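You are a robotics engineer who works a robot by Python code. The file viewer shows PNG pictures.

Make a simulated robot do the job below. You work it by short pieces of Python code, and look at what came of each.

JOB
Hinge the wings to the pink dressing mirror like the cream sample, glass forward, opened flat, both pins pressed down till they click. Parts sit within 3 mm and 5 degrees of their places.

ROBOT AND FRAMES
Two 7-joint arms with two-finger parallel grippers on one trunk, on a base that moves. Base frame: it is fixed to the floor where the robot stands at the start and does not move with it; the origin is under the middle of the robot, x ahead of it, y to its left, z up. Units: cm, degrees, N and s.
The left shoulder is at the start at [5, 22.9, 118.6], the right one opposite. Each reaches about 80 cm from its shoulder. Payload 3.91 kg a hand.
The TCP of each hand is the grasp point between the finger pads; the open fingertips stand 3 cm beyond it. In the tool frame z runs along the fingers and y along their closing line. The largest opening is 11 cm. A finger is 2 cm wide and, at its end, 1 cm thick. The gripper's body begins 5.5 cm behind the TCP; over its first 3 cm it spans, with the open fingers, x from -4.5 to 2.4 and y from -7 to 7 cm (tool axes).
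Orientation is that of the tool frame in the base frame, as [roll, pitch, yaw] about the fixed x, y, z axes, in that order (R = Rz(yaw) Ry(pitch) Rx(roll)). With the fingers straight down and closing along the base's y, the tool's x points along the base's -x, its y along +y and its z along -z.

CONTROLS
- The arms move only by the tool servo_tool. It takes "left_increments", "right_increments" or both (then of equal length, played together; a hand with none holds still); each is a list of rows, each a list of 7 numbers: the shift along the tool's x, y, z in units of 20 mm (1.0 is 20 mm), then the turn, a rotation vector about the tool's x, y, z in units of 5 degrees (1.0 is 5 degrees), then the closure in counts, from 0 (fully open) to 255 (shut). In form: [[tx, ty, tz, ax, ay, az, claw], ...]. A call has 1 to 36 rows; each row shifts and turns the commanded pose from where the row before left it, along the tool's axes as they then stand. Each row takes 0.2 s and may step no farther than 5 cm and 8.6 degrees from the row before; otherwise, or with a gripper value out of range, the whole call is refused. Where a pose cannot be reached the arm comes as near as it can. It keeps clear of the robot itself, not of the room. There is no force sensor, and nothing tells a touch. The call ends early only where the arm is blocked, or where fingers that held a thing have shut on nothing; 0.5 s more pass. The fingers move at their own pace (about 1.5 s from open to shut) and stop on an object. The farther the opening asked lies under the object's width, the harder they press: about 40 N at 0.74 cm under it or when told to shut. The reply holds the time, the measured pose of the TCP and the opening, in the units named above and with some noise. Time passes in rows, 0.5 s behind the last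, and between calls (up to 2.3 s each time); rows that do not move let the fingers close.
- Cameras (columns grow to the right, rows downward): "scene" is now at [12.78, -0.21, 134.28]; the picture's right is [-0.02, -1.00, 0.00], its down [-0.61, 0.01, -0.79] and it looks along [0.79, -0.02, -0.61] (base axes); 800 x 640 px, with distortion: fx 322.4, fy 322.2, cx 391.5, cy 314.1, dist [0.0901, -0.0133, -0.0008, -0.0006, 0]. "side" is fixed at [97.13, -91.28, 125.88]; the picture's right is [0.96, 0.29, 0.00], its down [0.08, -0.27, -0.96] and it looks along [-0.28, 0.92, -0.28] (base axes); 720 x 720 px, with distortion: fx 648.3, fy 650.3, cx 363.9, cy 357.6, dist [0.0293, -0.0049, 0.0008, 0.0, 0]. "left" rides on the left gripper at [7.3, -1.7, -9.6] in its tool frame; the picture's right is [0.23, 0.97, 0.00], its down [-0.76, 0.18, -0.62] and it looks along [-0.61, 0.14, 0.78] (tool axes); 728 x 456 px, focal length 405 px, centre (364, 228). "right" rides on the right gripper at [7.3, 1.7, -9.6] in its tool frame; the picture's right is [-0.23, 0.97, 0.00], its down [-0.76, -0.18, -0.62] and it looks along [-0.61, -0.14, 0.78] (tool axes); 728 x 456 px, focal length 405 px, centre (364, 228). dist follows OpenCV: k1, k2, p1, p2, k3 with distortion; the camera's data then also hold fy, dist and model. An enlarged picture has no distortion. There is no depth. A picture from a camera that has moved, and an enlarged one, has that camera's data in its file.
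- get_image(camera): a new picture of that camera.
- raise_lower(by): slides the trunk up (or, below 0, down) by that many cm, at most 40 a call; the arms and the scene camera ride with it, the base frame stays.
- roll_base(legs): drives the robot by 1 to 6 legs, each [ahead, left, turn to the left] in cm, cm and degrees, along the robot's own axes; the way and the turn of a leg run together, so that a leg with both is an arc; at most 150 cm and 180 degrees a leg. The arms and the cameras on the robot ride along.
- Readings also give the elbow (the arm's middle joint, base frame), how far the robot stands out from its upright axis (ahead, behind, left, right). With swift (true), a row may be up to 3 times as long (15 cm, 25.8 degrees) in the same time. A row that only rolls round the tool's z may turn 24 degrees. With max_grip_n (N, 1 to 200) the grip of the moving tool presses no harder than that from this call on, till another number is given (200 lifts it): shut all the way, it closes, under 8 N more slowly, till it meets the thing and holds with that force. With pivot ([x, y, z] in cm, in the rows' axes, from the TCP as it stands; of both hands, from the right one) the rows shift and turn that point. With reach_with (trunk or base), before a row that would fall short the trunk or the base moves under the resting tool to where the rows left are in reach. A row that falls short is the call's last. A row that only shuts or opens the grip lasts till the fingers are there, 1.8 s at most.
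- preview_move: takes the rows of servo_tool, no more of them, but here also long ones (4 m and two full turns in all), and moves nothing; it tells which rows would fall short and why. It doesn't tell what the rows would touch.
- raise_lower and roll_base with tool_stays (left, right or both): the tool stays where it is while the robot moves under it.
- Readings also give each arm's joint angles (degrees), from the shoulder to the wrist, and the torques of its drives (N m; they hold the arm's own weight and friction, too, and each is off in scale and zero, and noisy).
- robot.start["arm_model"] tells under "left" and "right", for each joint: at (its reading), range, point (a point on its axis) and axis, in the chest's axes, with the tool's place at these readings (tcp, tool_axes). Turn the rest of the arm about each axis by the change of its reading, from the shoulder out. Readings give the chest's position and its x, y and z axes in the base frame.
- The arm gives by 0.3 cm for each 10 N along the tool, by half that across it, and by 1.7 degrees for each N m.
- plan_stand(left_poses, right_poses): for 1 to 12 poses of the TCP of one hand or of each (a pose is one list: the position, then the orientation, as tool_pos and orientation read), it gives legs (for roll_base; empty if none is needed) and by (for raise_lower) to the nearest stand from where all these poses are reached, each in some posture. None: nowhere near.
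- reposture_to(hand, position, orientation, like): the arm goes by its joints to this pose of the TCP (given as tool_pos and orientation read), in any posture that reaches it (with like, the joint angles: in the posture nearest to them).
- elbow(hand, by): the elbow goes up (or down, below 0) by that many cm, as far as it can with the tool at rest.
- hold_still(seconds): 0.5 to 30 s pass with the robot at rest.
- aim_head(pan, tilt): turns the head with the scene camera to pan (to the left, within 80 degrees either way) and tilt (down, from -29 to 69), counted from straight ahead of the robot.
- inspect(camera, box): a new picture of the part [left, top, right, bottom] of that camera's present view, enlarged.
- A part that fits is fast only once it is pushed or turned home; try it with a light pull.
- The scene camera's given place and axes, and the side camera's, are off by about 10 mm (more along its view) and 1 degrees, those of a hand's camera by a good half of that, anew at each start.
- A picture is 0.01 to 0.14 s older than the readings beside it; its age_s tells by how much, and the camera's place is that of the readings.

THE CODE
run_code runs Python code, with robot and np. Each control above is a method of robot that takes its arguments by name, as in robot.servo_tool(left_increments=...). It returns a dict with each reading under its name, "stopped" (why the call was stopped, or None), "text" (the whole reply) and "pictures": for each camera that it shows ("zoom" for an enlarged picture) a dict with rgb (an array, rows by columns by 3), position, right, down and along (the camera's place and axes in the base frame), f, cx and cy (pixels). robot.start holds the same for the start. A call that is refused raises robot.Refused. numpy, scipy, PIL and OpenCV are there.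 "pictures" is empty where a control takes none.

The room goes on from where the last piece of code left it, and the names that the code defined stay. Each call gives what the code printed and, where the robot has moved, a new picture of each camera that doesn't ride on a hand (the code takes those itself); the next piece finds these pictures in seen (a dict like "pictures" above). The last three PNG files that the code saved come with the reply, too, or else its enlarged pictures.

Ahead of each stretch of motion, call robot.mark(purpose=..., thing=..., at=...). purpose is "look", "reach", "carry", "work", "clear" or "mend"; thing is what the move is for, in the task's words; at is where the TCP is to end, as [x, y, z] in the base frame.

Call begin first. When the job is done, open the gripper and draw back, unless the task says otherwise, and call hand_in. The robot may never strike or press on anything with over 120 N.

Request:
begin()

```text
The code runs in /workdir/runs/start0.
time: 0.0
left_tool_pos: [49.57, 17.04, 112.49]
left_orientation: [-179.9, 0.0, 179.9]
left_gripper_width: 11.0
left_joint angles: [109.3, 35.7, -94.7, 87.7, -74.6, 97.2, -127.6]
left_joint torques: [20.19, -1.5, 4.6, -1.04, -0.02, 0.04, 0.0]
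left_elbow: [29.92, 39.16, 127.0]
right_tool_pos: [32.57, -13.7, 120.45]
right_orientation: [180.0, 0.0, 180.0]
right_gripper_width: 11.01
right_joint angles: [105.7, 38.0, -65.2, 116.1, -61.5, 113.8, -92.9]
right_joint torques: [8.16, 0.28, 4.85, -2.73, 0.0, 0.19, 0.02]
right_elbow: [29.43, -40.53, 126.51]
trunk travel left (down, up): [-40.6, 9.7]
robot x, y, heading: [0.16, 0.2, 0.1]
stands out: [54.4, 29.5, 45.8, 47.4]
chest position: [0.03, -0.05, 118.56]
chest axes: [[1.0, 0.0, 0.0], [0.0, 1.0, 0.0], [0.0, 0.0, 1.0]]
head pan, tilt: [-1.2, 37.6]
at 0 s; pictures: scene, side
```

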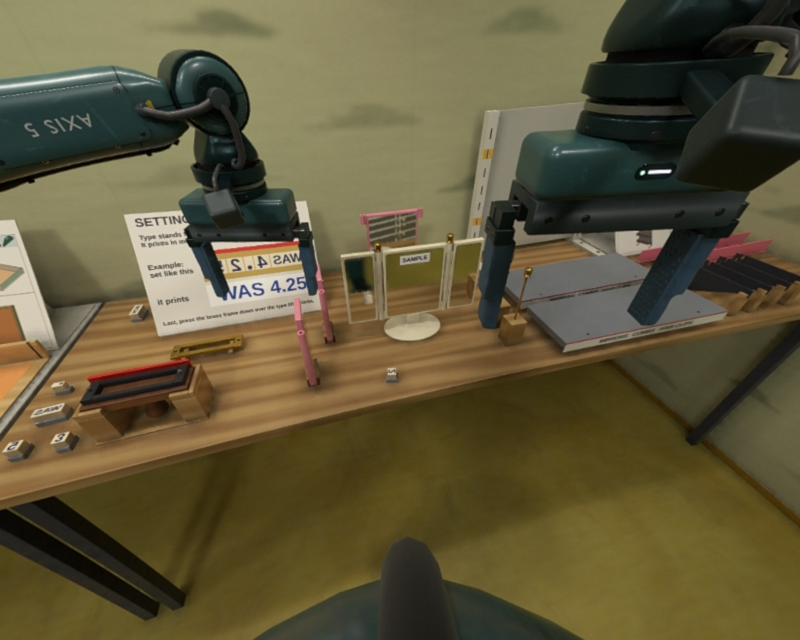

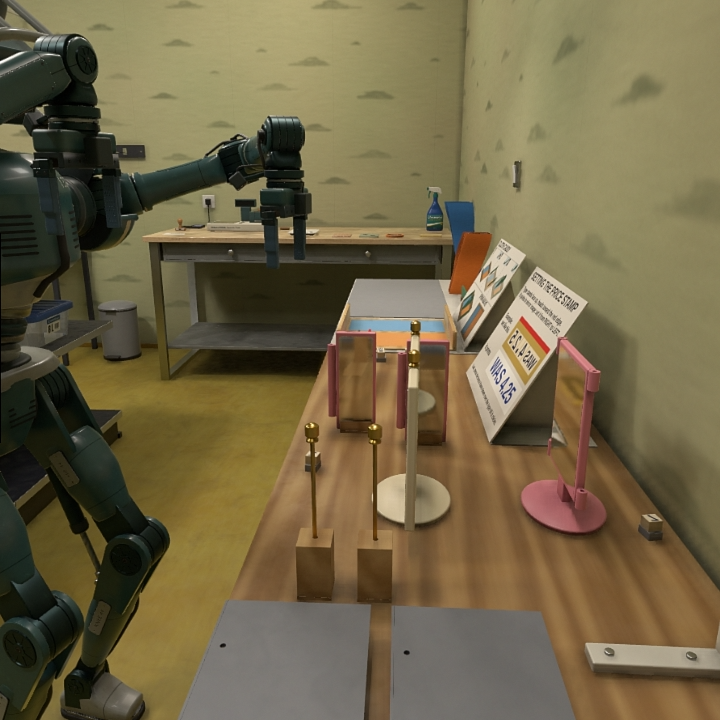

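```python
from PIL import Image
import cv2
def save(p,name):
    Image.fromarray(p['rgb']).save(name)
print(robot.start.keys())
print(robot.start['arm_model'])
r=robot.inspect(camera='scene',box=[280,190,540,400]); z1=r['pictures']['zoom']; save(z1,'z1.png'); print(r['text'])
r=robot.inspect(camera='side',box=[290,300,470,480]); z2=r['pictures']['zoom']; save(z2,'z2.png')
r=robot.inspect(camera='side',box=[470,320,690,540]); z3=r['pictures']['zoom']; save(z3,'z3.png')
print({k:v for k,v in z3.items() if k!='rgb'}, z3['rgb'].shape)
```

```text
dict_keys(['stopped', 'text', 'time', 'left_tool_pos', 'left_orientation', 'left_gripper_width', 'left_joint angles', 'left_joint torques', 'left_elbow', 'right_tool_pos', 'right_orientation', 'right_gripper_width', 'right_joint angles', 'right_joint torques', 'right_elbow', 'trunk travel left (down, up)', 'robot x, y, heading', 'stands out', 'chest position', 'chest axes', 'head pan, tilt', 'pictures', 'arm_model'])
{'left': {'at': [109.28, 35.7, -94.66, 87.68, -74.63, 97.23, -127.64], 'range': [[-66.0, 170.0], [-23.0, 147.0], [-147.0, 147.0], [2.0, 144.0], [-164.0, 164.0], [-115.0, 115.0], [-172.0, 172.0]], 'point': [[5.0, 16.46, 0.0], [5.0, 22.9, 0.0], [12.13, 28.33, 2.49], [29.91, 39.37, 8.55], [37.22, 33.06, 10.28], [49.59, 17.05, 12.86], [49.59, 17.05, 7.36]], 'axis': [[0.0, -1.0, 0.0], [-0.3303, 0.0, 0.9439], [-0.7665, -0.5835, -0.2682], [0.2844, 0.066, -0.9564], [-0.6063, 0.7852, -0.1262], [0.7914, 0.6112, 0.0004], [-0.0005, 0.0, 1.0]], 'slides': [False, False, False, False, False, False, False], 'tcp': [49.6, 17.05, -6.14], 'tool_axes': [[-1.0, -0.0007, -0.0005], [-0.0007, 1.0, 0.0], [0.0005, 0.0, -1.0]]}, 'right': {'at': [105.7, 38.0, -65.17, 116.06, -61.53, 113.84, -92.92], 'range': [[-66.0, 170.0], [-23.0, 147.0], [-147.0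, 147.0], [2.0, 144.0], [-164.0, 164.0], [-115.0, 115.0], [-172.0, 172.0]], 'point': [[5.0, -16.46, 0.0], [5.0, -22.9, 0.0], [12.05, -28.63, 1.98], [29.37, -40.56, 7.72], [31.56, -32.27, 12.48], [32.54, -13.64, 20.75], [32.54, -13.64, 15.25]], 'axis': [[0.0, -1.0, 0.0], [0.2706, 0.0, -0.9627], [0.7586, -0.6157, 0.2132], [-0.4945, -0.3309, 0.8038], [0.0478, 0.913, 0.4053], [-0.9986, 0.0522, 0.0002], [-0.0002, 0.0012, -1.0]], 'slides': [False, False, False, False, False, False, False], 'tcp': [32.53, -13.62, 1.75], 'tool_axes': [[-1.0, 0.0012, 0.0002], [0.0012, 1.0, 0.0012], [-0.0002, 0.0012, -1.0]]}}
3.08 times; it has an f, cx and cy of its own
{'position': array([ 97.13, -91.28, 125.88]), 'right': array([0.9572, 0.2895, 0.    ]), 'down': array([ 0.0812, -0.2684, -0.9599]), 'along': array([-0.2779,  0.9188, -0.2804]), 'f': 2134.6, 'cx': -347.4, 'cy': 123.4, 'age_s': 0.023} (720, 720, 3)
at 0 s; pictures: z1.png, z2.png, z3.png
```

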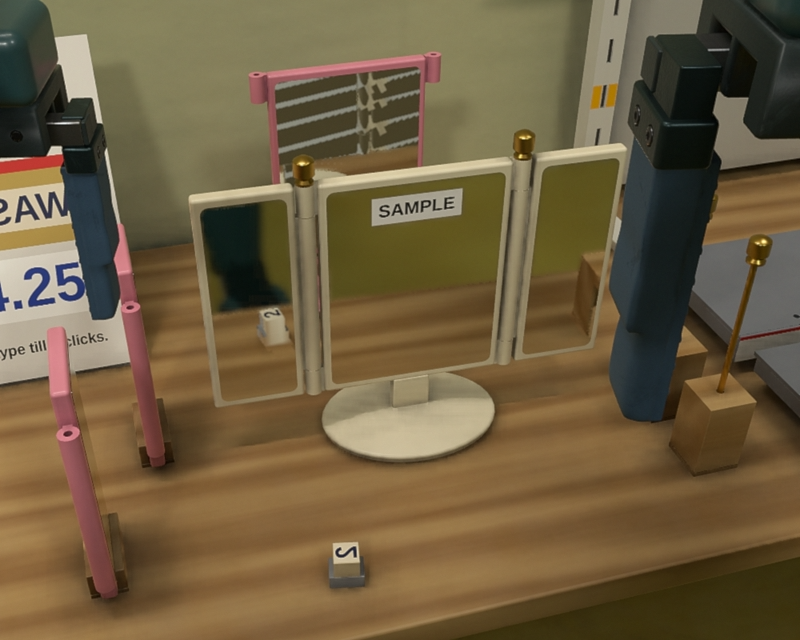

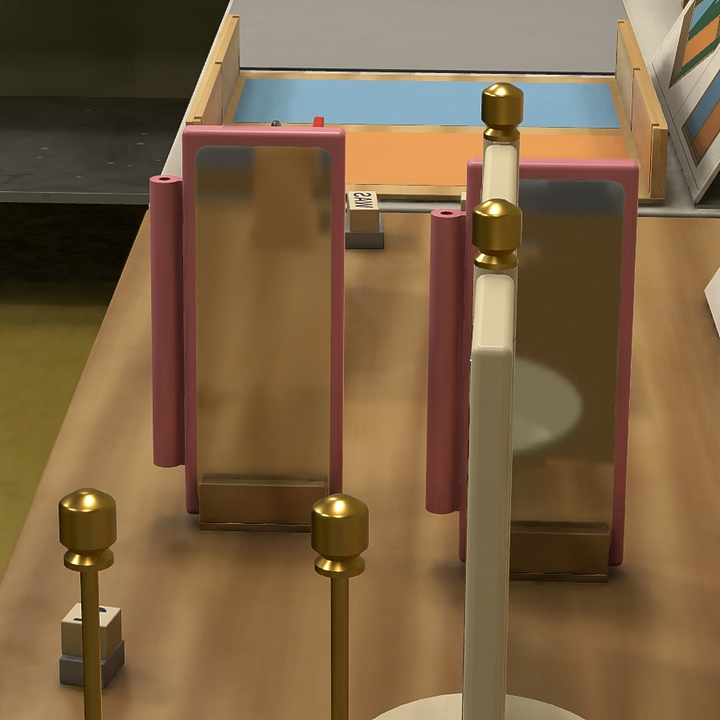

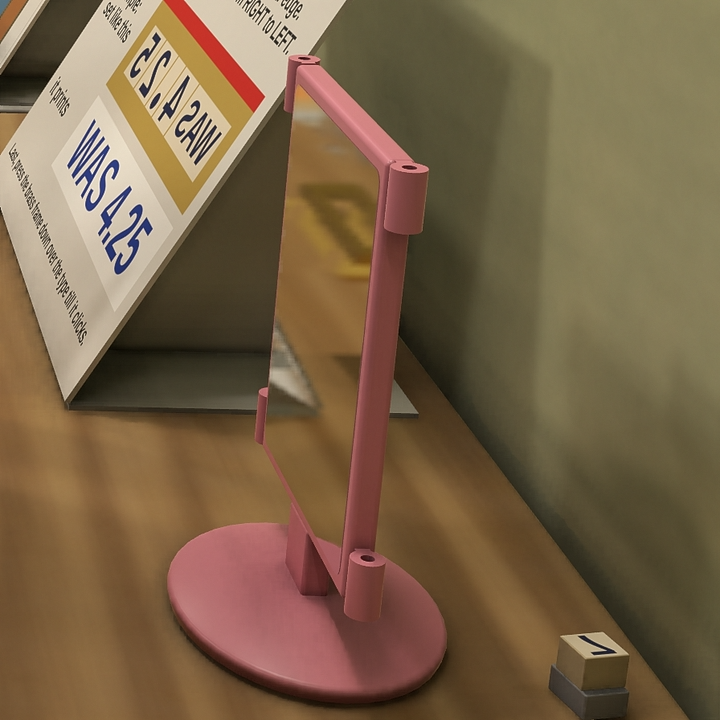

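```python
for c in ['left','right']:
    r=robot.get_image(camera=c); p=r['pictures'][c]; save(p,c+'.png'); globals()['h0_'+c]=p
    print({k:v for k,v in p.items() if k!='rgb'})
r=robot.inspect(camera='scene',box=[270,255,370,395]); z4=r['pictures']['zoom']; save(z4,'z4.png')
print({k:v for k,v in robot.start['pictures']['scene'].items() if k!='rgb'})
```

```text
{'position': array([ 42.44,  15.17, 122.15]), 'right': array([-0.2285,  0.9736,  0.0012]), 'down': array([0.7613, 0.1779, 0.6235]), 'along': array([ 0.6068,  0.1433, -0.7818]), 'f': 404.9, 'cx': 364.0, 'cy': 228.0, 'age_s': 0.026}
{'position': array([ 25.26, -11.98, 129.93]), 'right': array([0.2272, 0.9739, 0.0011]), 'down': array([ 0.7623, -0.1785,  0.6221]), 'along': array([ 0.606 , -0.1405, -0.7829]), 'f': 404.9, 'cx': 364.0, 'cy': 228.0, 'age_s': 0.032}
{'position': array([ 12.78,  -0.21, 134.28]), 'right': array([-0.0216, -0.9998,  0.    ]), 'down': array([-0.6106,  0.0132, -0.7918]), 'along': array([ 0.7916, -0.0171, -0.6107]), 'f': 322.4, 'cx': 391.5, 'cy': 314.1, 'fy': 322.2, 'dist': array([ 0.0901, -0.0133, -0.0008, -0.0006,  0.    ]), 'model': 'radial', 'age_s': 0.04}
at 0 s; pictures: left.png, right.png, z4.png
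```

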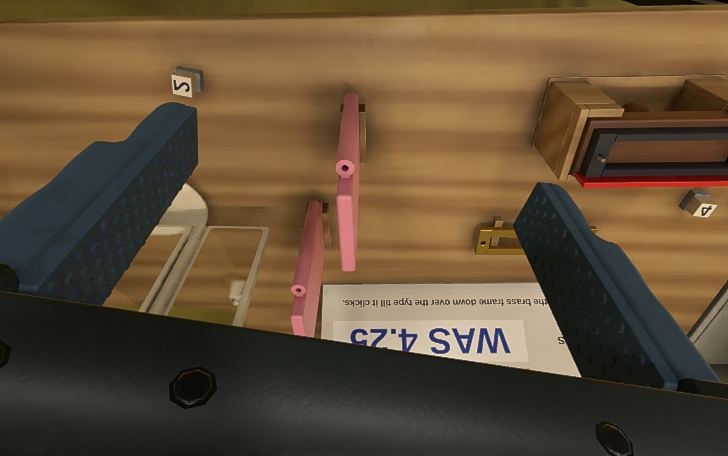

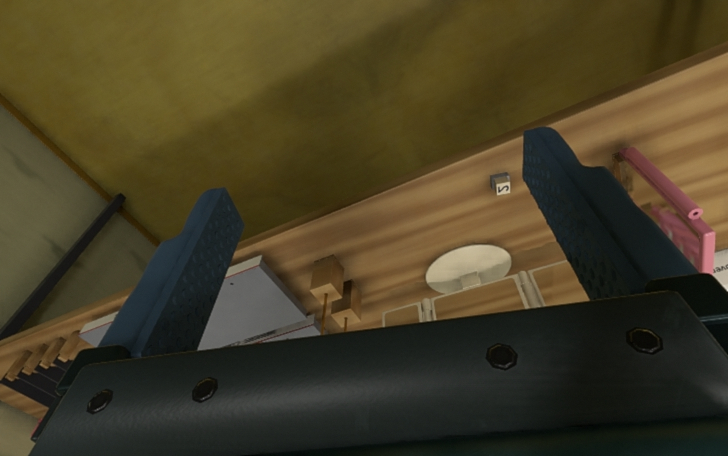

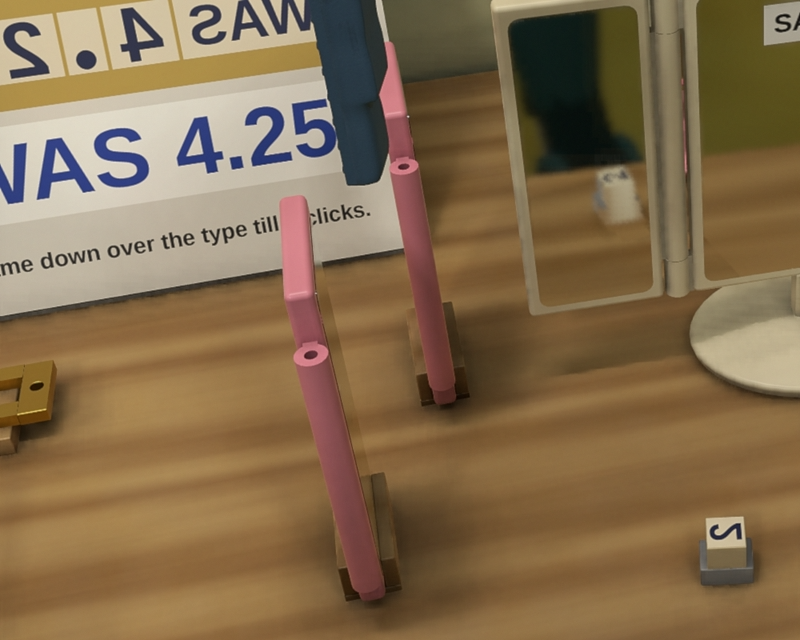

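```python
r=robot.inspect(camera='right',box=[598,130,728,290]); z5=r['pictures']['zoom']; save(z5,'z5.png')
r=robot.inspect(camera='left',box=[260,180,380,345]); z6=r['pictures']['zoom']; save(z6,'z6.png')
r=robot.inspect(camera='left',box=[290,80,410,280]); z7=r['pictures']['zoom']; save(z7,'z7.png')
```

```text
at 0 s; pictures: z5.png, z6.png, z7.png
```

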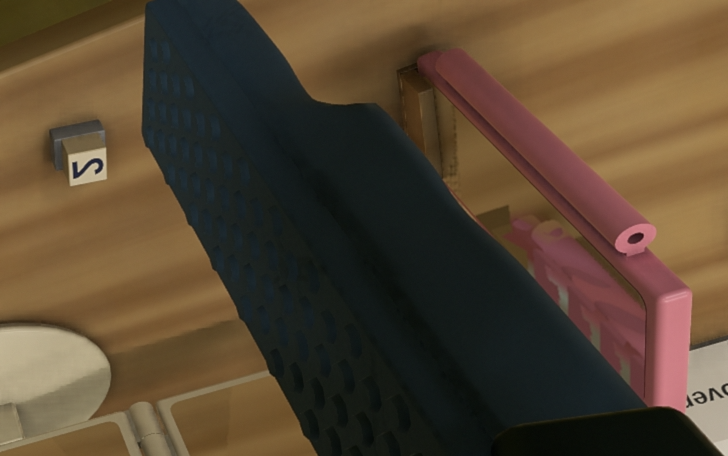

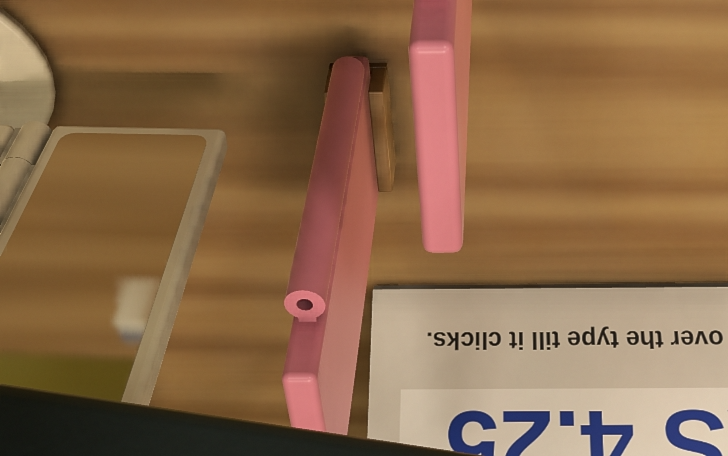

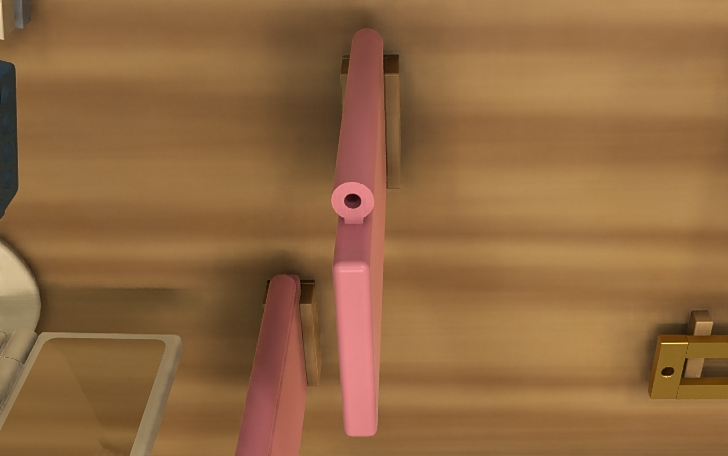

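```python
from scipy.spatial.transform import Rotation as Rot
np.set_printoptions(precision=3,suppress=True,linewidth=160)
def ray(p,u,v):
    if 'dist' in p:
        K=np.array([[p['f'],0,p['cx']],[0,p.get('fy',p['f']),p['cy']],[0,0,1]])
        x,y=cv2.undistortPoints(np.array([[[u,v]]],float),K,np.array(p['dist']))[0,0]
    else:
        x=(u-p['cx'])/p['f']; y=(v-p['cy'])/p['f']
    d=np.array(p['along'])+x*np.array(p['right'])+y*np.array(p['down'])
    return np.array(p['position'],float),d/np.linalg.norm(d)
def tri(obs):
    A=np.zeros((3,3));b=np.zeros(3);rs=[ray(*o) for o in obs]
    for o,d in rs:
        M=np.eye(3)-np.outer(d,d);A+=M;b+=M@o
    X=np.linalg.solve(A,b)
    return X,[round(float(np.linalg.norm((np.eye(3)-np.outer(d,d))@(X-o))),2) for o,d in rs]
def onz(p,u,v,z):
    o,d=ray(p,u,v);return o+d*(z-o[2])/d[2]
def proj(p,X):
    q=np.array(X)-p['position'];z=q@p['along']
    return np.array([p['cx']+p['f']*(q@p['right'])/z,p['cy']+p['f']*(q@p['down'])/z])
S0=robot.start['pictures']['scene'];D0=robot.start['pictures']['side']
print('A hole',tri([(z4,310.5,355),(z2,165,179),(z7,352.5,201),(z5,636,238)]))
print('A hole hands',tri([(z7,352.5,201),(z5,636,238)]))
print('B hole',tri([(z4,404,166.5),(z2,445,213),(z6,304.5,304)]))
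print('ML',tri([(z1,258,75),(z3,303,58.5)]))
print('MR',tri([(z1,433,54.5),(z3,409,168)]))
print('SL pin',tri([(z1,303,165),(z2,502,103)]))
print('SR pin',tri([(z1,524,140),(z2,497,222)]))
print('pin1',tri([(z1,759,247),(z2,87,517)]))
print('cube2',tri([(z1,346,552),(z5,87,166),(z2,92,614)]))
r=robot.inspect(camera='side',box=[270,410,470,610]); z8=r['pictures']['zoom']; save(z8,'z8.png')
r=robot.inspect(camera='scene',box=[470,250,570,360]); z9=r['pictures']['zoom']; save(z9,'z9.png')
r=robot.inspect(camera='right',box=[290,235,450,335]); z10=r['pictures']['zoom']; save(z10,'z10.png')
```

```text
A hole (array([58.366, 16.573, 94.944]), [1.01, 0.09, 0.84, 0.25])
A hole hands (array([58.725, 17.338, 94.423]), [0.25, 0.25])
B hole (array([72.167, 14.724, 95.005]), [0.89, 0.3, 0.98])
ML (array([ 98.225,   5.586, 101.962]), [0.05, 0.05])
MR (array([102.22 , -10.228, 102.094]), [0.19, 0.19])
SL pin (array([ 77.218,   1.329, 103.356]), [0.09, 0.09])
SR pin (array([ 80.651, -14.848, 103.505]), [0.12, 0.12])
pin1 (array([ 72.949, -30.66 ,  98.872]), [0.04, 0.04])
cube2 (array([60.801, -0.528, 81.244]), [0.83, 0.85, 0.21])
at 0 s; pictures: z8.png, z9.png, z10.png
```

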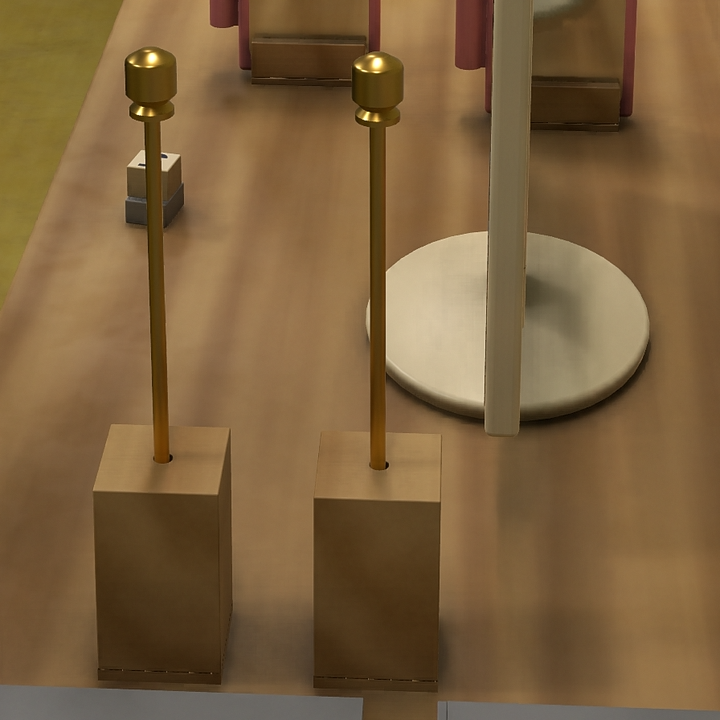

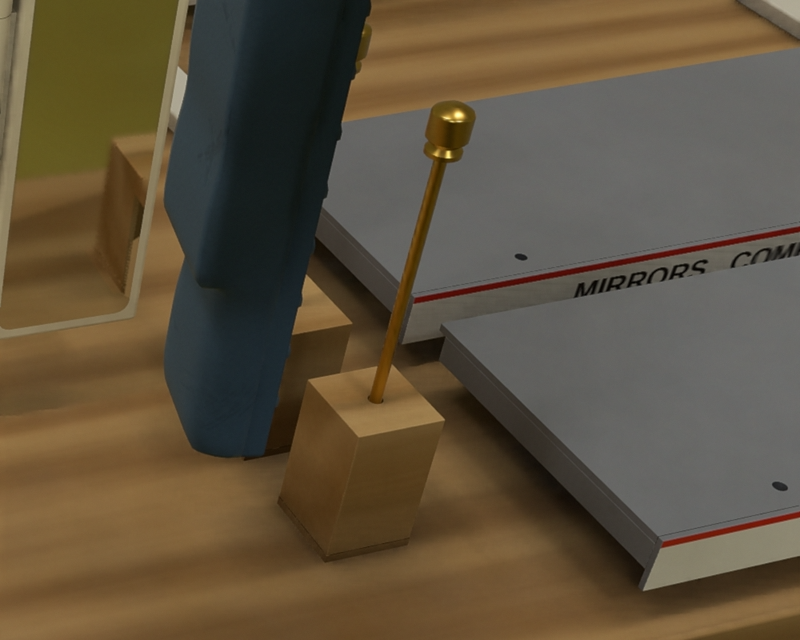

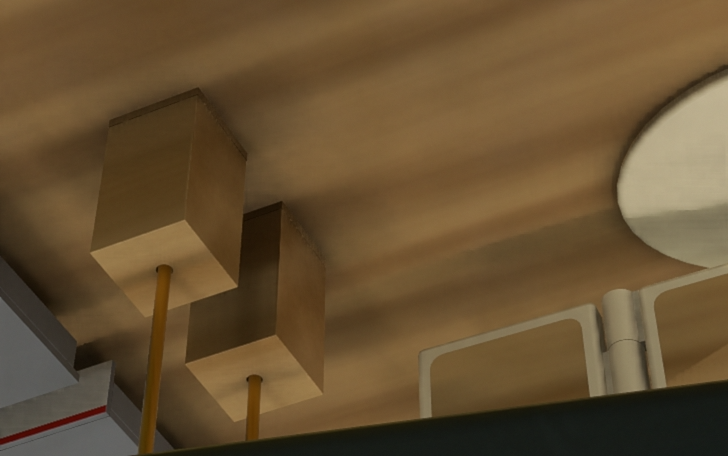

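```python
print('pin block1 bottom corner',tri([(z9,324,561),(z10,198,87)]))
print('block1 near-right bottom',tri([(z9,408,546),(z10,109,122),(z8,99,680)]))
print('block1 near-right top',tri([(z9,444,420),(z10,91,251),(z8,93,491)]))
print('block1 hole',tri([(z9,376,400),(z10,164,269),(z8,162,458)]))
print('block2 hole',tri([(z10,255,379),(z8,379,465)]))
def ony(p,u,v,y):
    o,d=ray(p,u,v);return o+d*(y-o[1])/d[1]
for n,u,v,y in [('lknee',169,522,12),('rknee',72,650,-12),('pelvis',62,375,0),('chest',100,215,0),('lfoot',148,700,12),('lthigh',105,440,12)]:
    print(n,ony(D0,u,v,y))
for u,v in [(0,500),(200,443),(400,392),(600,348)]:
    print(onz(S0,u,v,79.3))
for u,v in [(228,600),(300,420),(600,435),(719,595)]:
    print(onz(D0,u,v,79.3))
r=robot.inspect(camera='side',box=[0,130,400,720]); save(r['pictures']['zoom'],'a.png')
r=robot.inspect(camera='side',box=[195,105,365,275]); zl=r['pictures']['zoom']; save(zl,'b.png')
r=robot.inspect(camera='side',box=[0,25,230,255]); zr=r['pictures']['zoom']; save(zr,'c.png')
```

```text
pin block1 bottom corner (array([ 60.886, -24.576,  88.41 ]), [0.02, 0.02])
block1 near-right bottom (array([ 71.176, -32.435,  78.56 ]), [1.12, 1.1, 0.2])
block1 near-right top (array([ 71.169, -32.334,  85.37 ]), [1.11, 1.08, 0.18])
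block1 hole (array([ 72.572, -30.023,  85.404]), [1.06, 1.04, 0.18])
block2 hole (array([ 79.149, -27.614,  84.718]), [0.13, 0.13])
lknee [23.672 12.    55.404]
rknee [ 18.182 -12.     42.336]
pelvis [12.765  0.    89.993]
chest [ 24.644  -0.    118.354]
lfoot [13.926 12.     8.083]
lthigh [10.215 12.    72.056]
[39.37  58.144 79.3  ]
[46.933 33.346 79.3  ]
[56.975 -2.968 79.3  ]
[ 69.678 -51.232  79.3  ]
[ 64.37  -35.693  79.3  ]
[51.555 16.851 79.3  ]
[106.445  25.985  79.3  ]
[117.165 -18.489  79.3  ]
at 0 s; pictures: a.png, b.png, c.png
```

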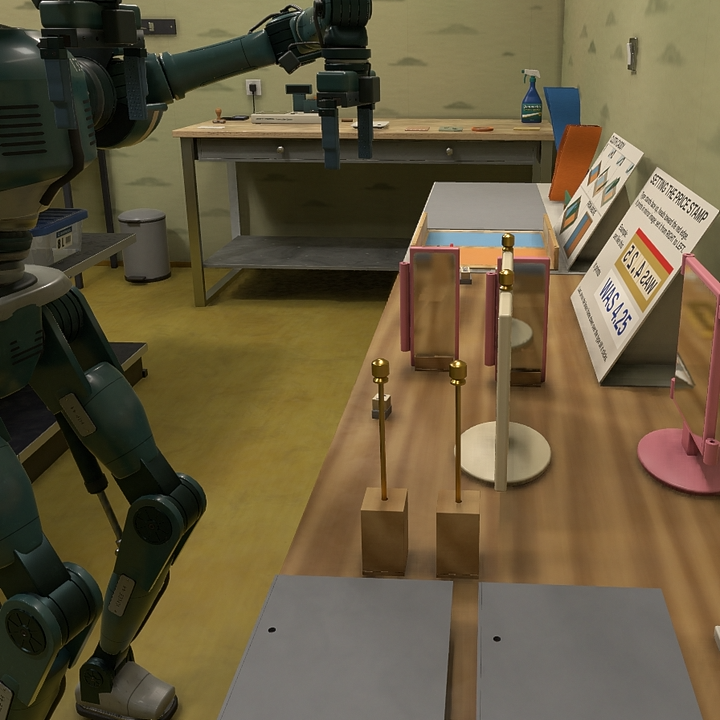

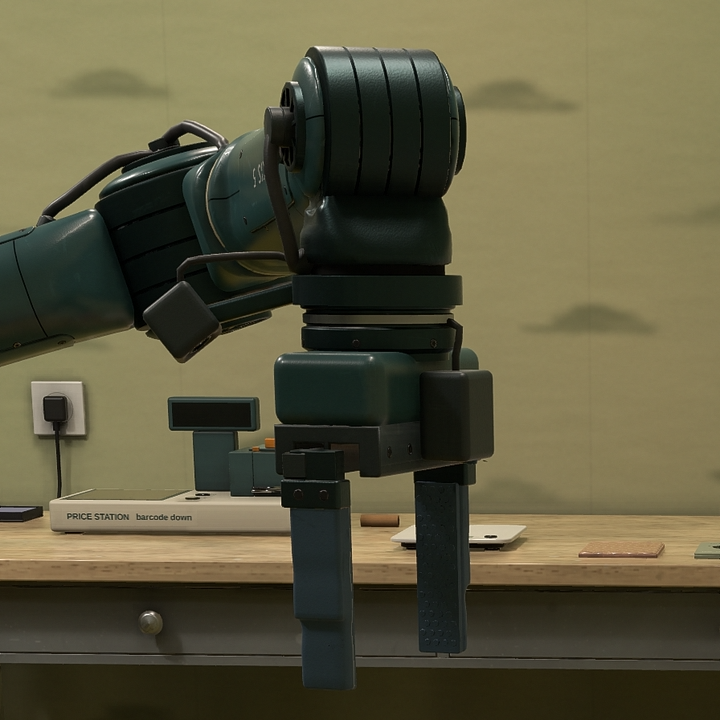

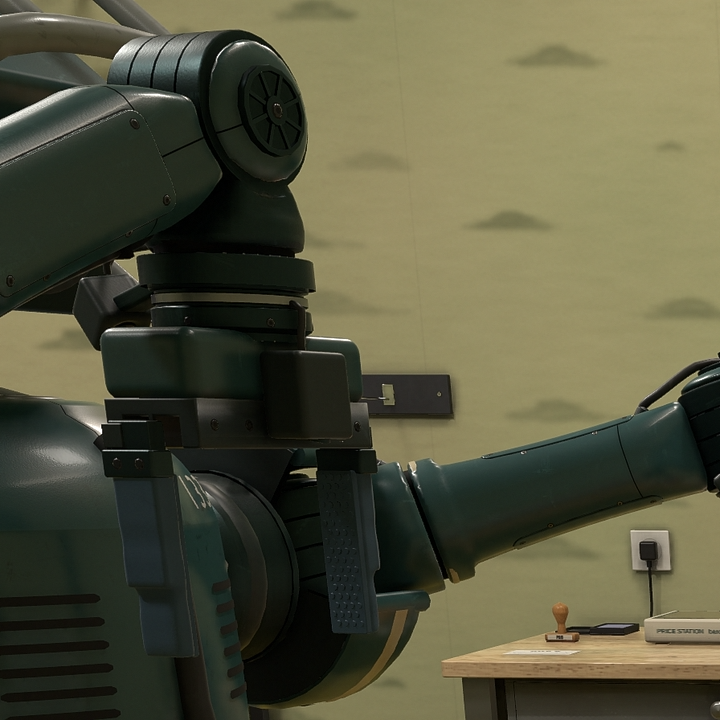

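```python
for i in range(4):
    r=robot.get_image(camera='left'); p=r['pictures']['left']
    print(list(r.keys()) if i==0 else '',p['position'],p['along'],p['right'])
print(r['text'])
for i in range(2):
    p=robot.get_image(camera='scene')['pictures']['scene'];print(p['position'],p['along'])
r=robot.inspect(camera='scene',box=[180,200,330,320]); zsl=r['pictures']['zoom']; save(zsl,'a.png')
r=robot.inspect(camera='left',box=[100,80,260,180]); zl1=r['pictures']['zoom']; save(zl1,'b.png')
r=robot.inspect(camera='left',box=[480,160,640,260]); zl2=r['pictures']['zoom']; save(zl2,'c.png')
```

```text
['stopped', 'text', 'taken', 'pictures'] [ 42.44  15.17 122.15] [ 0.607  0.143 -0.782] [-0.229  0.974  0.001]
 [ 42.44  15.17 122.15] [ 0.607  0.143 -0.782] [-0.229  0.974  0.001]
 [ 42.44  15.17 122.15] [ 0.607  0.143 -0.782] [-0.229  0.974  0.001]
 [ 42.44  15.17 122.15] [ 0.607  0.143 -0.782] [-0.229  0.974  0.001]
taken
[ 12.78  -0.21 134.28] [ 0.792 -0.017 -0.611]
[ 12.78  -0.21 134.28] [ 0.792 -0.017 -0.611]
at 0 s; pictures: a.png, b.png, c.png
```

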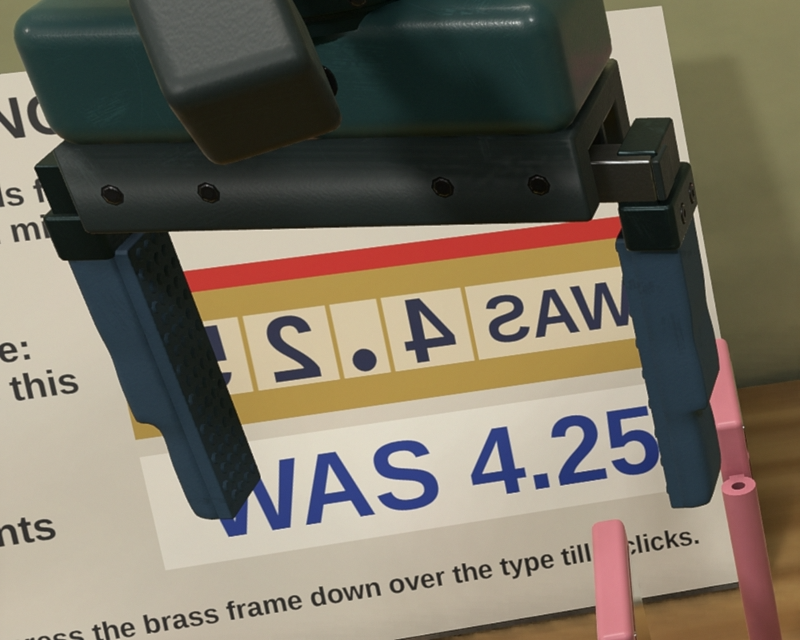

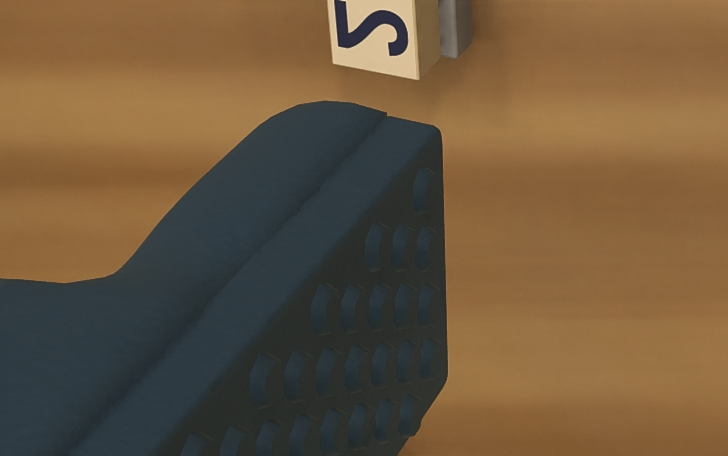

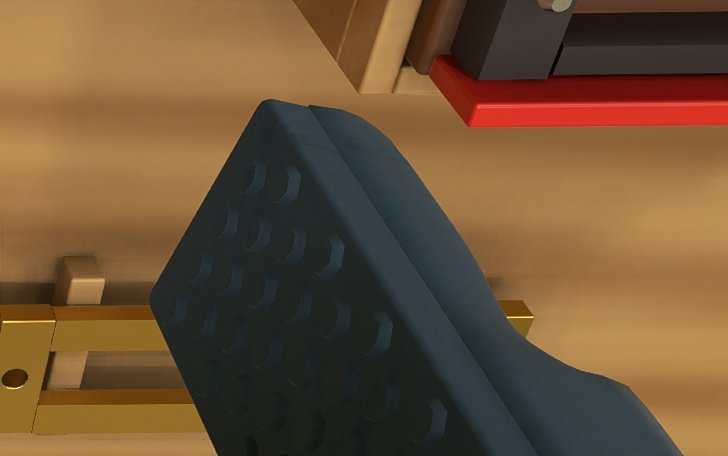

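```python
r=robot.inspect(camera='scene',box=[470,180,770,345]); zsr=r['pictures']['zoom']; save(zsr,'a.png')
r=robot.inspect(camera='right',box=[130,170,290,270]); zr1=r['pictures']['zoom']; save(zr1,'b.png')
r=robot.inspect(camera='right',box=[480,110,640,210]); zr2=r['pictures']['zoom']; save(zr2,'c.png')
```

```text
at 0 s; pictures: a.png, b.png, c.png
```

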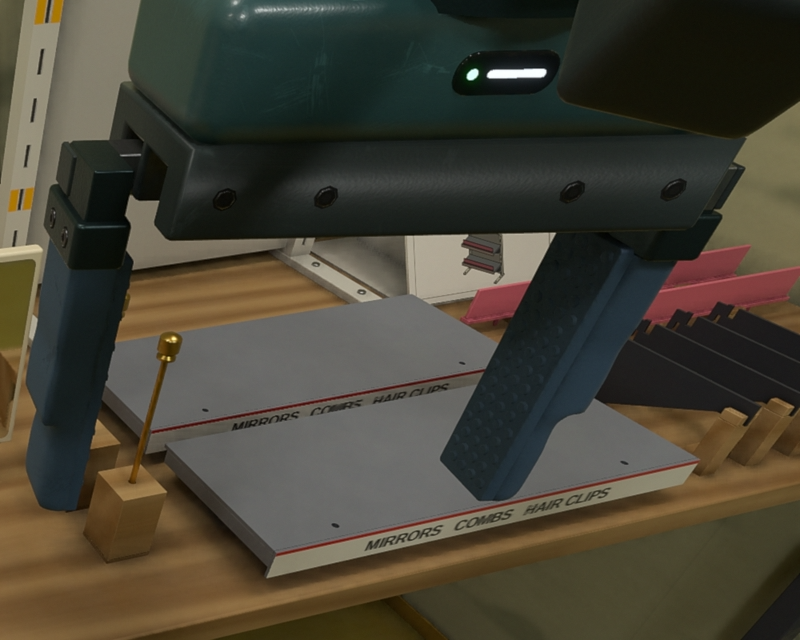

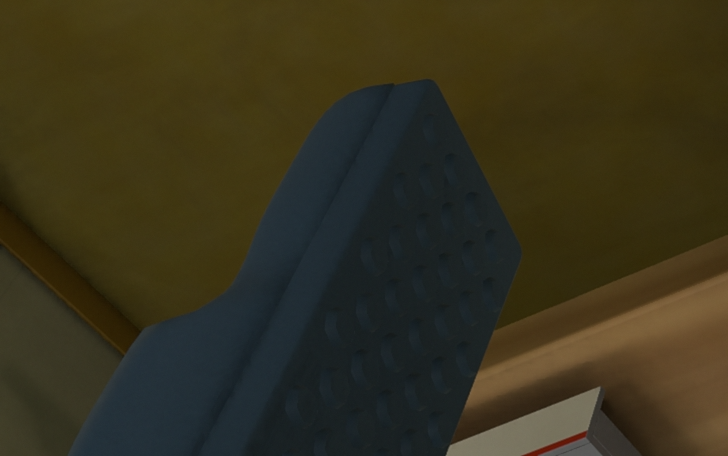

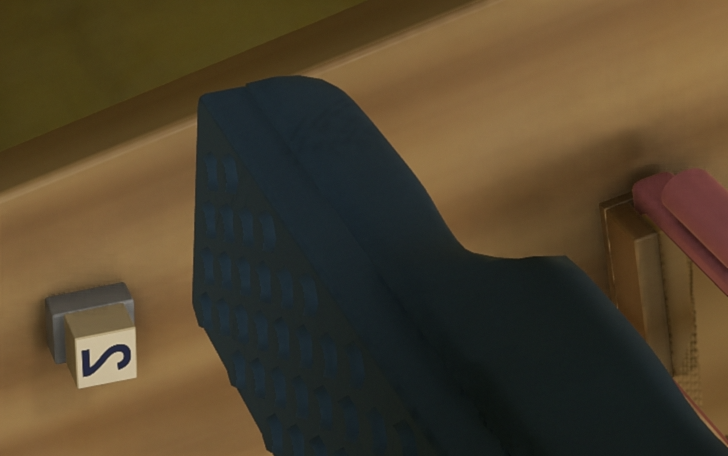

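```python
from scipy.optimize import least_squares
def Rof(o): return Rot.from_euler('xyz',o,degrees=True).as_matrix()
def pose(r,h): return np.array(r[h+'_tool_pos'],float),Rof(r[h+'_orientation'])
def nrm(p,u,v):
    if 'dist' in p:
        K=np.array([[p['f'],0,p['cx']],[0,p.get('fy',p['f']),p['cy']],[0,0,1]])
        return cv2.undistortPoints(np.array([[[u,v]]],float),K,np.array(p['dist']))[0,0]
    return np.array([(u-p['cx'])/p['f'],(v-p['cy'])/p['f']])
def camR(p):
    M=np.stack([p['right'],p['down'],p['along']],1);U,_,V=np.linalg.svd(M);return U@V
for p in [z1,z4,z9,zsl,zsr,S0]: p['cam']='scene';p['st']=0
for p in [z2,z3,z8,zl,zr,D0]: p['cam']='side';p['st']=0
for p in [z6,z7,zl1,zl2,h0_left]: p['cam']='left';p['st']=0
for p in [z5,z10,zr1,zr2,h0_right]: p['cam']='right';p['st']=0
ST={0:robot.start}
OBS=[]  # (name, pic, u, v, sigma_px)
def add(n,*l,s=1.5):
    for p,u,v in l: OBS.append((n,p,nrm(p,u,v),s/p['f']))
add('Ah',(z4,310.5,355),(z2,165,179),(z7,352.5,201),(z5,636,238))
add('Bh',(z4,404,166.5),(z2,445,213),(z6,304.5,304))
add('ML',(z1,258,75),(z3,303,58.5))
add('MR',(z1,433,54.5),(z3,409,168))
add('SL',(z1,303,165),(z2,502,103),s=2)
add('SR',(z1,524,140),(z2,497,222),s=2)
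add('p1',(z9,450,124),(z8,150.5,73),s=2)
add('cube',(z1,346,552),(z5,87,166),(z2,92,614),(zr2,106,358),s=2)
add('b1bot',(z9,408,546),(z10,109,120),(z8,99,680),s=2)
add('b1bot2',(z9,324,561),(z10,198,87),s=2)
add('b1top',(z9,444,420),(z10,91,251),(z8,93,491))
add('b1top2',(z9,359,438),(z10,186,219),(z8,110,424))
add('b1top3',(z9,309,379),(z10,237,286),(z8,231,428))
add('b1h',(z9,376,400),(z10,164,269),(z8,162,458))
add('b2h',(z10,255,379),(z8,379,465))
add('b2top',(z9,351,323),(z10,186,361),(z8,314,498))
# tool points: (hand, kind, sx, sy)
def addt(h,k,a,b,*l,s=2):
    for p,u,v in l: OBS.append(((h,k,a,b),p,nrm(p,u,v),s/p['f']))
addt('left','pad',1,-1,(zl1,441,126),(zsl,671,507));addt('left','pad',-1,-1,(zl1,448,383))
addt('left','pad',1,1,(zl2,264,98),(zsl,235,519),(zl,419,652));addt('left','pad',-1,1,(zl2,148,299),(zsl,260,480),(zl,463,653))
addt('left','scr',0,1,(zsl,208,192.5),(h0_left,615,439),s=1);addt('left','scr',0,-1,(zsl,442,186.5),(h0_left,192,387),s=1)
addt('left','scr',1,1,(zsl,112,194),s=1);addt('left','scr',1,-1,(zsl,538,184.5),s=1)
addt('right','pad',1,-1,(zr1,433,77),(zsr,477,500));addt('right','pad',-1,-1,(zr1,523,254),(zsr,440,458))
addt('right','pad',1,1,(zr2,199,95),(zsr,76,510),(zr,332,634));addt('right','pad',-1,1,(zr2,192,306),(zr,378,632))
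addt('right','scr',1,-1,(h0_right,100,402),(zsr,673,189),s=1);addt('right','scr',0,-1,(h0_right,204,390),(zsr,572,191),s=1)
addt('right','scr',0,1,(h0_right,501,356),(zsr,326,197),s=1);addt('right','scr',1,1,(h0_right,645,341),(zsr,224,199),s=1)
CAMS=['scene','side','left','right']
def solve(extra=None,verbose=True):
    global CAL,PT,GEO,JIT
    names=sorted({o[0] for o in OBS if isinstance(o[0],str)})
    views=sorted({(o[1]['cam'],o[1]['st']) for o in OBS if o[1]['cam']!='side'})
    X0=[]
    for n in names:
        A=np.zeros((3,3));b=np.zeros(3)
        for o in OBS:
            if o[0]==n:
                d=camR(o[1])@np.r_[o[2],1];d/=np.linalg.norm(d);M=np.eye(3)-np.outer(d,d);A+=M;b+=M@o[1]['position']
        X0.append(np.linalg.solve(A+1e-4*np.eye(3),b+1e-4*np.array([80,0,90])))
    g0=np.array([1,5.5,3,2.3,2.7,5,-6.4]);gs=np.array([.05,.05,.1,.2,1,1,.5])
    x0=np.r_[np.zeros(24),g0,np.zeros(6*len(views)),np.ravel(X0)]
    Rn=[camR(o[1]) for o in OBS]
    TP={(k,h):pose(ST[k],h) for k in ST for h in ['left','right']}
    def unpack(x):
        cal={c:x[6*i:6*i+6] for i,c in enumerate(CAMS)};g=x[24:31]
        jit={v:x[31+6*i:37+6*i] for i,v in enumerate(views)}
        P=dict(zip(names,x[31+6*len(views):].reshape(-1,3)));return cal,g,jit,P
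    def f(x):
        cal,g,jit,P=unpack(x);res=[];cache={}
        for (n,p,m,s),R in zip(OBS,Rn):
            if isinstance(n,str): X=P[n]
            else:
                h,k,a,b=n;t,Rt=TP[(p['st'],h)]
                w=ST[p['st']][h+'_gripper_width']
                X=t+Rt@(np.array([a*g[0],b*(g[1]-5.5+w/2),g[2]]) if k=='pad' else np.array([g[3],b*g[4+a],g[6]]))
            key=(p['cam'],p['st'])
            if key not in cache:
                c=cal[p['cam']]+jit.get(key,0);cache[key]=(c[:3],Rot.from_rotvec(np.radians(c[3:])).as_matrix())
            ct,cR=cache[key]
            q=cR.T@(R.T@(X-p['position'])-ct)
            res+=list((q[:2]/q[2]-m)/s)
        for c in CAMS:
            k=1 if c in('scene','side') else .55
            res+=list(cal[c]/(k*np.array([.6,.6,1.,.6,.6,.6])))
        res+=list((g-g0)/gs)
        for v in views: res+=list(jit[v]/np.array([.1,.1,.1,.1,.1,.1]))
        if extra: res+=list(extra(P))
        return np.array(res)
    s=least_squares(f,x0,loss='soft_l1',f_scale=2)
    CAL,GEO,JIT,PT=unpack(s.x)
    if verbose:
        for c in CAMS: print(c,CAL[c])
        print(GEO)
        for n in names: print(n,PT[n])
        rr=s.fun[:2*len(OBS)].reshape(-1,2)
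        print('rms',np.sqrt((rr**2).mean()),[(OBS[i][0],OBS[i][1]['cam'],OBS[i][1]['st'],rr[i].round(1)) for i in range(len(OBS)) if np.abs(rr[i]).max()>2])
def extra(P):
    return np.r_[(P['ML'][2]-P['MR'][2])/.03,(P['SL'][2]-P['SR'][2])/.05,(P['Ah'][2]-P['Bh'][2])/.03,(P['b1h'][2]-P['b2h'][2])/.03,(P['b1bot']-P['b1top'])[:2]/.05,(P['b1top'][2]-P['b2top'][2])/.03]
solve(extra)
```

```text
scene [-0.524  0.4   -1.053 -0.179 -0.718  0.562]
side [ 0.256 -0.094 -0.726  0.042 -0.224 -0.179]
left [ 0.145 -0.081  0.985  0.744 -0.721 -0.109]
right [-0.235 -0.216 -1.01  -0.359 -0.119 -0.917]
[ 0.973  5.586  2.988  2.307  2.529  4.606 -6.446]
Ah [57.823 17.104 94.919]
Bh [71.552 15.382 94.92 ]
ML [ 98.248   7.138 101.777]
MR [102.364  -8.887 101.773]
SL [ 76.799   2.667 103.198]
SR [ 80.299 -13.606 103.202]
b1bot [ 71.171 -32.096  78.051]
b1bot2 [ 70.313 -28.272  77.987]
b1h [ 72.58  -29.685  85.035]
b1top [ 71.177 -32.066  84.989]
b1top2 [ 70.176 -28.219  85.031]
b1top3 [ 74.08  -27.308  85.03 ]
b2h [ 79.394 -27.967  85.032]
b2top [ 77.94  -30.319  84.983]
cube [60.475  0.239 80.751]
p1 [ 72.389 -29.495  98.347]
rms 0.560983887866391 [(('right', 'pad', -1, 1), 'side', 0, array([-4.4,  0.7]))]
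at 0 s; pictures: none, as the robot has not moved
```

```python
CUR=0
def cor(p):
    c=CAL[p['cam']]+JIT.get((p['cam'],p['st']),0);R=camR(p);R2=R@Rot.from_rotvec(np.radians(c[3:])).as_matrix()
    q=dict(p);q['position']=p['position']+R@c[:3];q['right'],q['down'],q['along']=R2.T;return q
def zoom(cam,box,name=None):
    p=robot.inspect(camera=cam,box=[int(round(b)) for b in box])['pictures']['zoom'];p['cam']=cam;p['st']=CUR
    if name: save(p,name)
    return p
def img(cam,name=None):
    p=robot.get_image(camera=cam)['pictures'][cam];p['cam']=cam;p['st']=CUR
    if name: save(p,name)
    return p
wa=zoom('side',[298,325,410,437],'a.png')
mt=zoom('side',[540,328,615,403],'b.png')
mb=zoom('side',[530,432,612,514],'c.png')
```

```text
at 0 s; pictures: a.png, b.png, c.png
```

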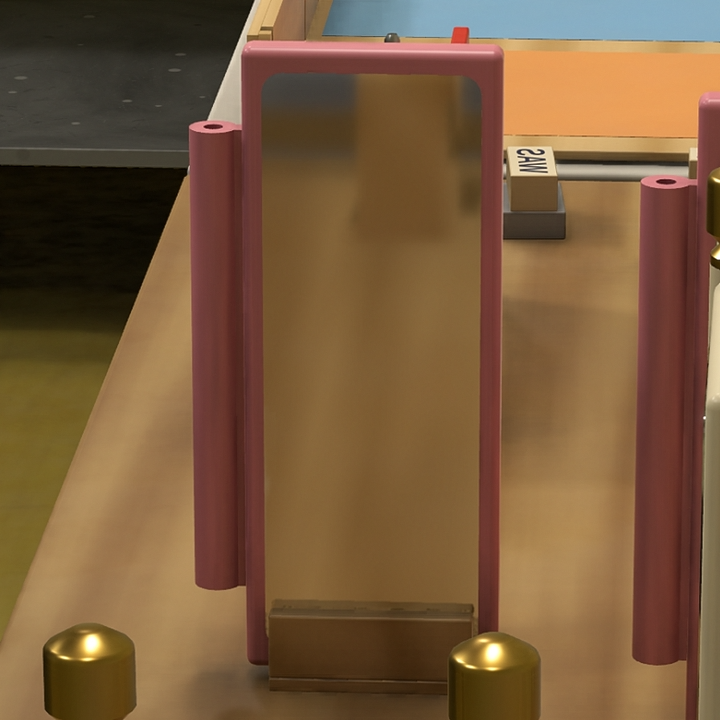

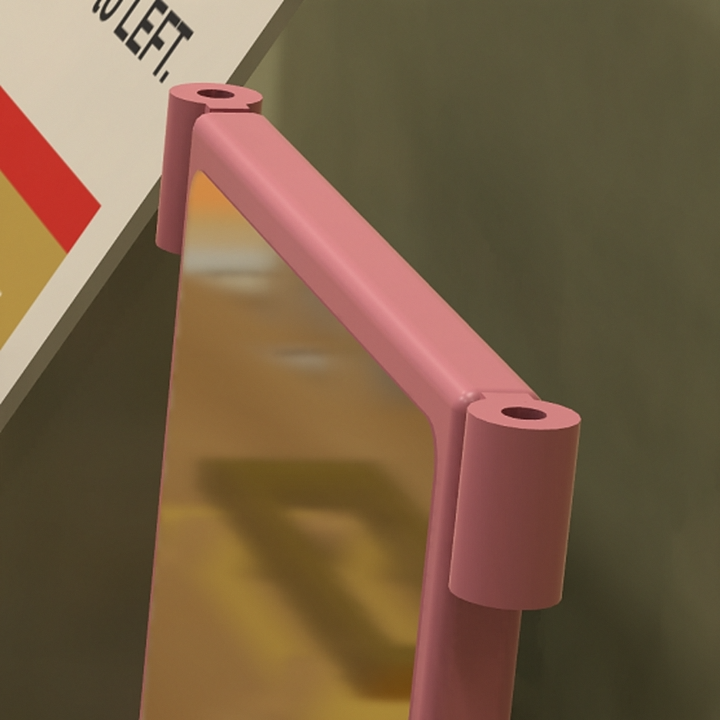

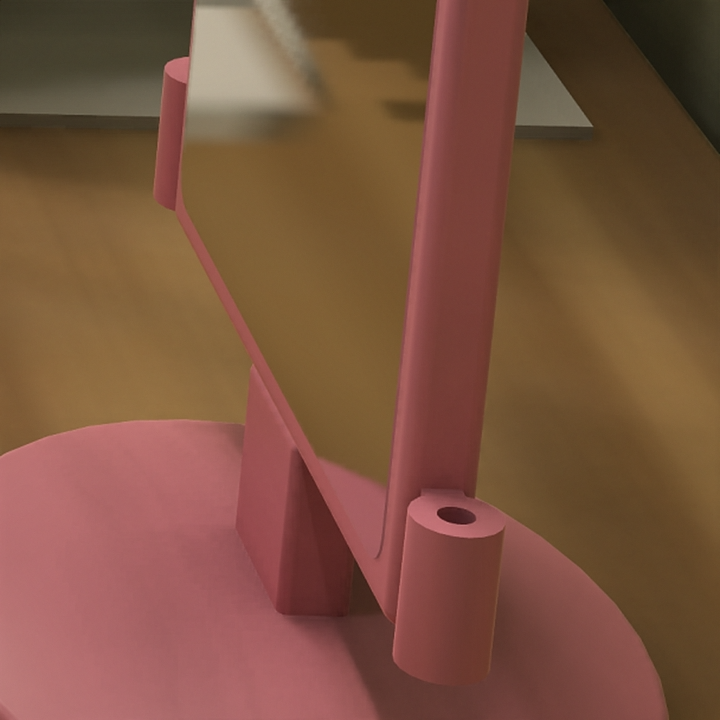

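```python
def onpl(p,u,v,P0,n):
    o,d=ray(cor(p),u,v);return o+d*((P0-o)@n)/(d@n)
th=np.radians(14.3);F=np.array([np.cos(th),np.sin(th),0]);L=np.array([-np.sin(th),np.cos(th),0]);Z=np.array([0,0,1.])
def tf(X): return np.array([X@F,X@L,X[2]])
A=PT['Ah']
for n,u,v,off in [('hole',213,127,0),('kn left',190,127,0),('kn bottom',217,583,0),('top near',243,45,0),('top far',504,49,0),('bot near',247,664,-.45),('holder top',269,616,-1.2),('holder bot',270,690,-1.2),('holder far',474,619,-1.2),('glass',261,100,-.5),('glass',481,100,-.5),('glasstop',370,73,-.5)]:
    print(n,tf(onpl(wa,u,v,A+off*L,L))-tf(A)*[1,1,0])
M=PT['MR']
for n,p,u,v in [('hole',mt,523.5,413.5),('hl',mt,501,413),('hr',mt,546,414),('kl',mt,467,412),('kr',mt,581,415),('kbot',mt,505.5,592),('low hole',mb,456,515.5),('low bot',mb,441,662)]:
    print(n,tf(onpl(p,u,v,M,L))-tf(M)*[1,1,0])
P=PT['b1h']
for n,u,v in [('top',150,46),('cyl top',150,60),('cyl bot',151,93),('l',124.5,75),('r',177,75),('collar bot',152,115),('cl',129,113),('cr',175,113),('sl',145,140),('sr',160.5,140),('hole',162,458),('hl',152,458),('hr',173,458)]:
    print(n,tf(onpl(z8,u,v,P,L))-tf(P)*[1,1,0])
print('p2 head',tf(onpl(z8,378,80,PT['b2h'],L))-tf(PT['b2h'])*[1,1,0])
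for n,p,u,v in [('A near',z7,352,266),('A far',z7,361,434),('B near',z6,300,377),('A near s',z4,299,297),('A far s',z4,293,198),('B near s',z4,398,117),('Bfar',z4,386,43)]:
    X=onz(cor(p),u,v,97.5);print(n,X,tf(X))
for k in PT: print(k,tf(PT[k]))
```

```text
hole [-0.035 -0.    94.915]
kn left [-0.7   -0.    94.905]
kn bottom [-0.088 -0.    80.875]
top near [ 0.857 -0.    97.358]
top far [ 8.327 -0.    97.345]
bot near [ 0.823 -0.45  78.49 ]
holder top [ 1.56  -1.2   80.338]
holder bot [ 1.569 -1.2   77.987]
holder far [ 7.605 -1.2   80.372]
glass [ 1.403 -0.5   95.87 ]
glass [ 7.696 -0.5   95.963]
glasstop [ 4.526 -0.5   96.712]
hole [  0.012   0.    101.782]
hl [ -0.278   0.    101.784]
hr [  0.301   0.    101.78 ]
kl [ -0.715   0.    101.79 ]
kr [  0.751   0.    101.774]
kbot [ 0.023  0.    99.321]
low hole [-0.011  0.    85.233]
low bot [-0.003  0.    82.77 ]
top [-0.099  0.    99.339]
cyl top [-0.108  0.    98.878]
cyl bot [-0.1    0.    97.784]
l [-0.908  0.    98.364]
r [ 0.716  0.    98.4  ]
collar bot [-0.084  0.    97.051]
cl [-0.798  0.    97.101]
cr [ 0.632  0.    97.134]
sl [-0.32   0.    96.206]
sr [ 0.164  0.    96.217]
hole [-0.005  0.    85.04 ]
hl [-0.33   0.    85.029]
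hr [ 0.353  0.    85.051]
p2 head [-0.127 -0.    98.38 ]
A near [58.598 17.369 97.5  ] [61.073  2.357 97.5  ]
A far [65.521 19.06  97.5  ] [68.198  2.286 97.5  ]
B near [72.182 15.663 97.5  ] [73.814 -2.652 97.5  ]
A near s [58.39  17.231 97.5  ] [60.837  2.275 97.5  ]
A far s [65.397 18.961 97.5  ] [68.054  2.22  97.5  ]
B near s [71.951 15.37  97.5  ] [73.518 -2.878 97.5  ]
Bfar [79.18  17.116 97.5  ] [80.955 -2.972 97.5  ]
Ah [60.256  2.292 94.919]
Bh [73.135 -2.768 94.92 ]
ML [ 96.966 -17.35  101.777]
MR [ 96.997 -33.895 101.773]
SL [ 75.078 -16.385 103.198]
SR [ 74.45  -33.018 103.202]
b1bot [ 61.038 -48.681  78.051]
b1bot2 [ 61.151 -44.764  77.987]
b1h [ 62.999 -46.693  85.035]
b1top [ 61.051 -48.653  84.989]
b1top2 [ 61.031 -44.678  85.031]
b1top3 [ 65.04 -44.76  85.03]
b2h [ 70.026 -46.711  85.032]
b2top [ 68.037 -48.63   84.983]
cube [ 58.66  -14.706  80.751]
p1 [ 62.861 -46.461  98.347]
at 0 s; pictures: none, as the robot has not moved
```

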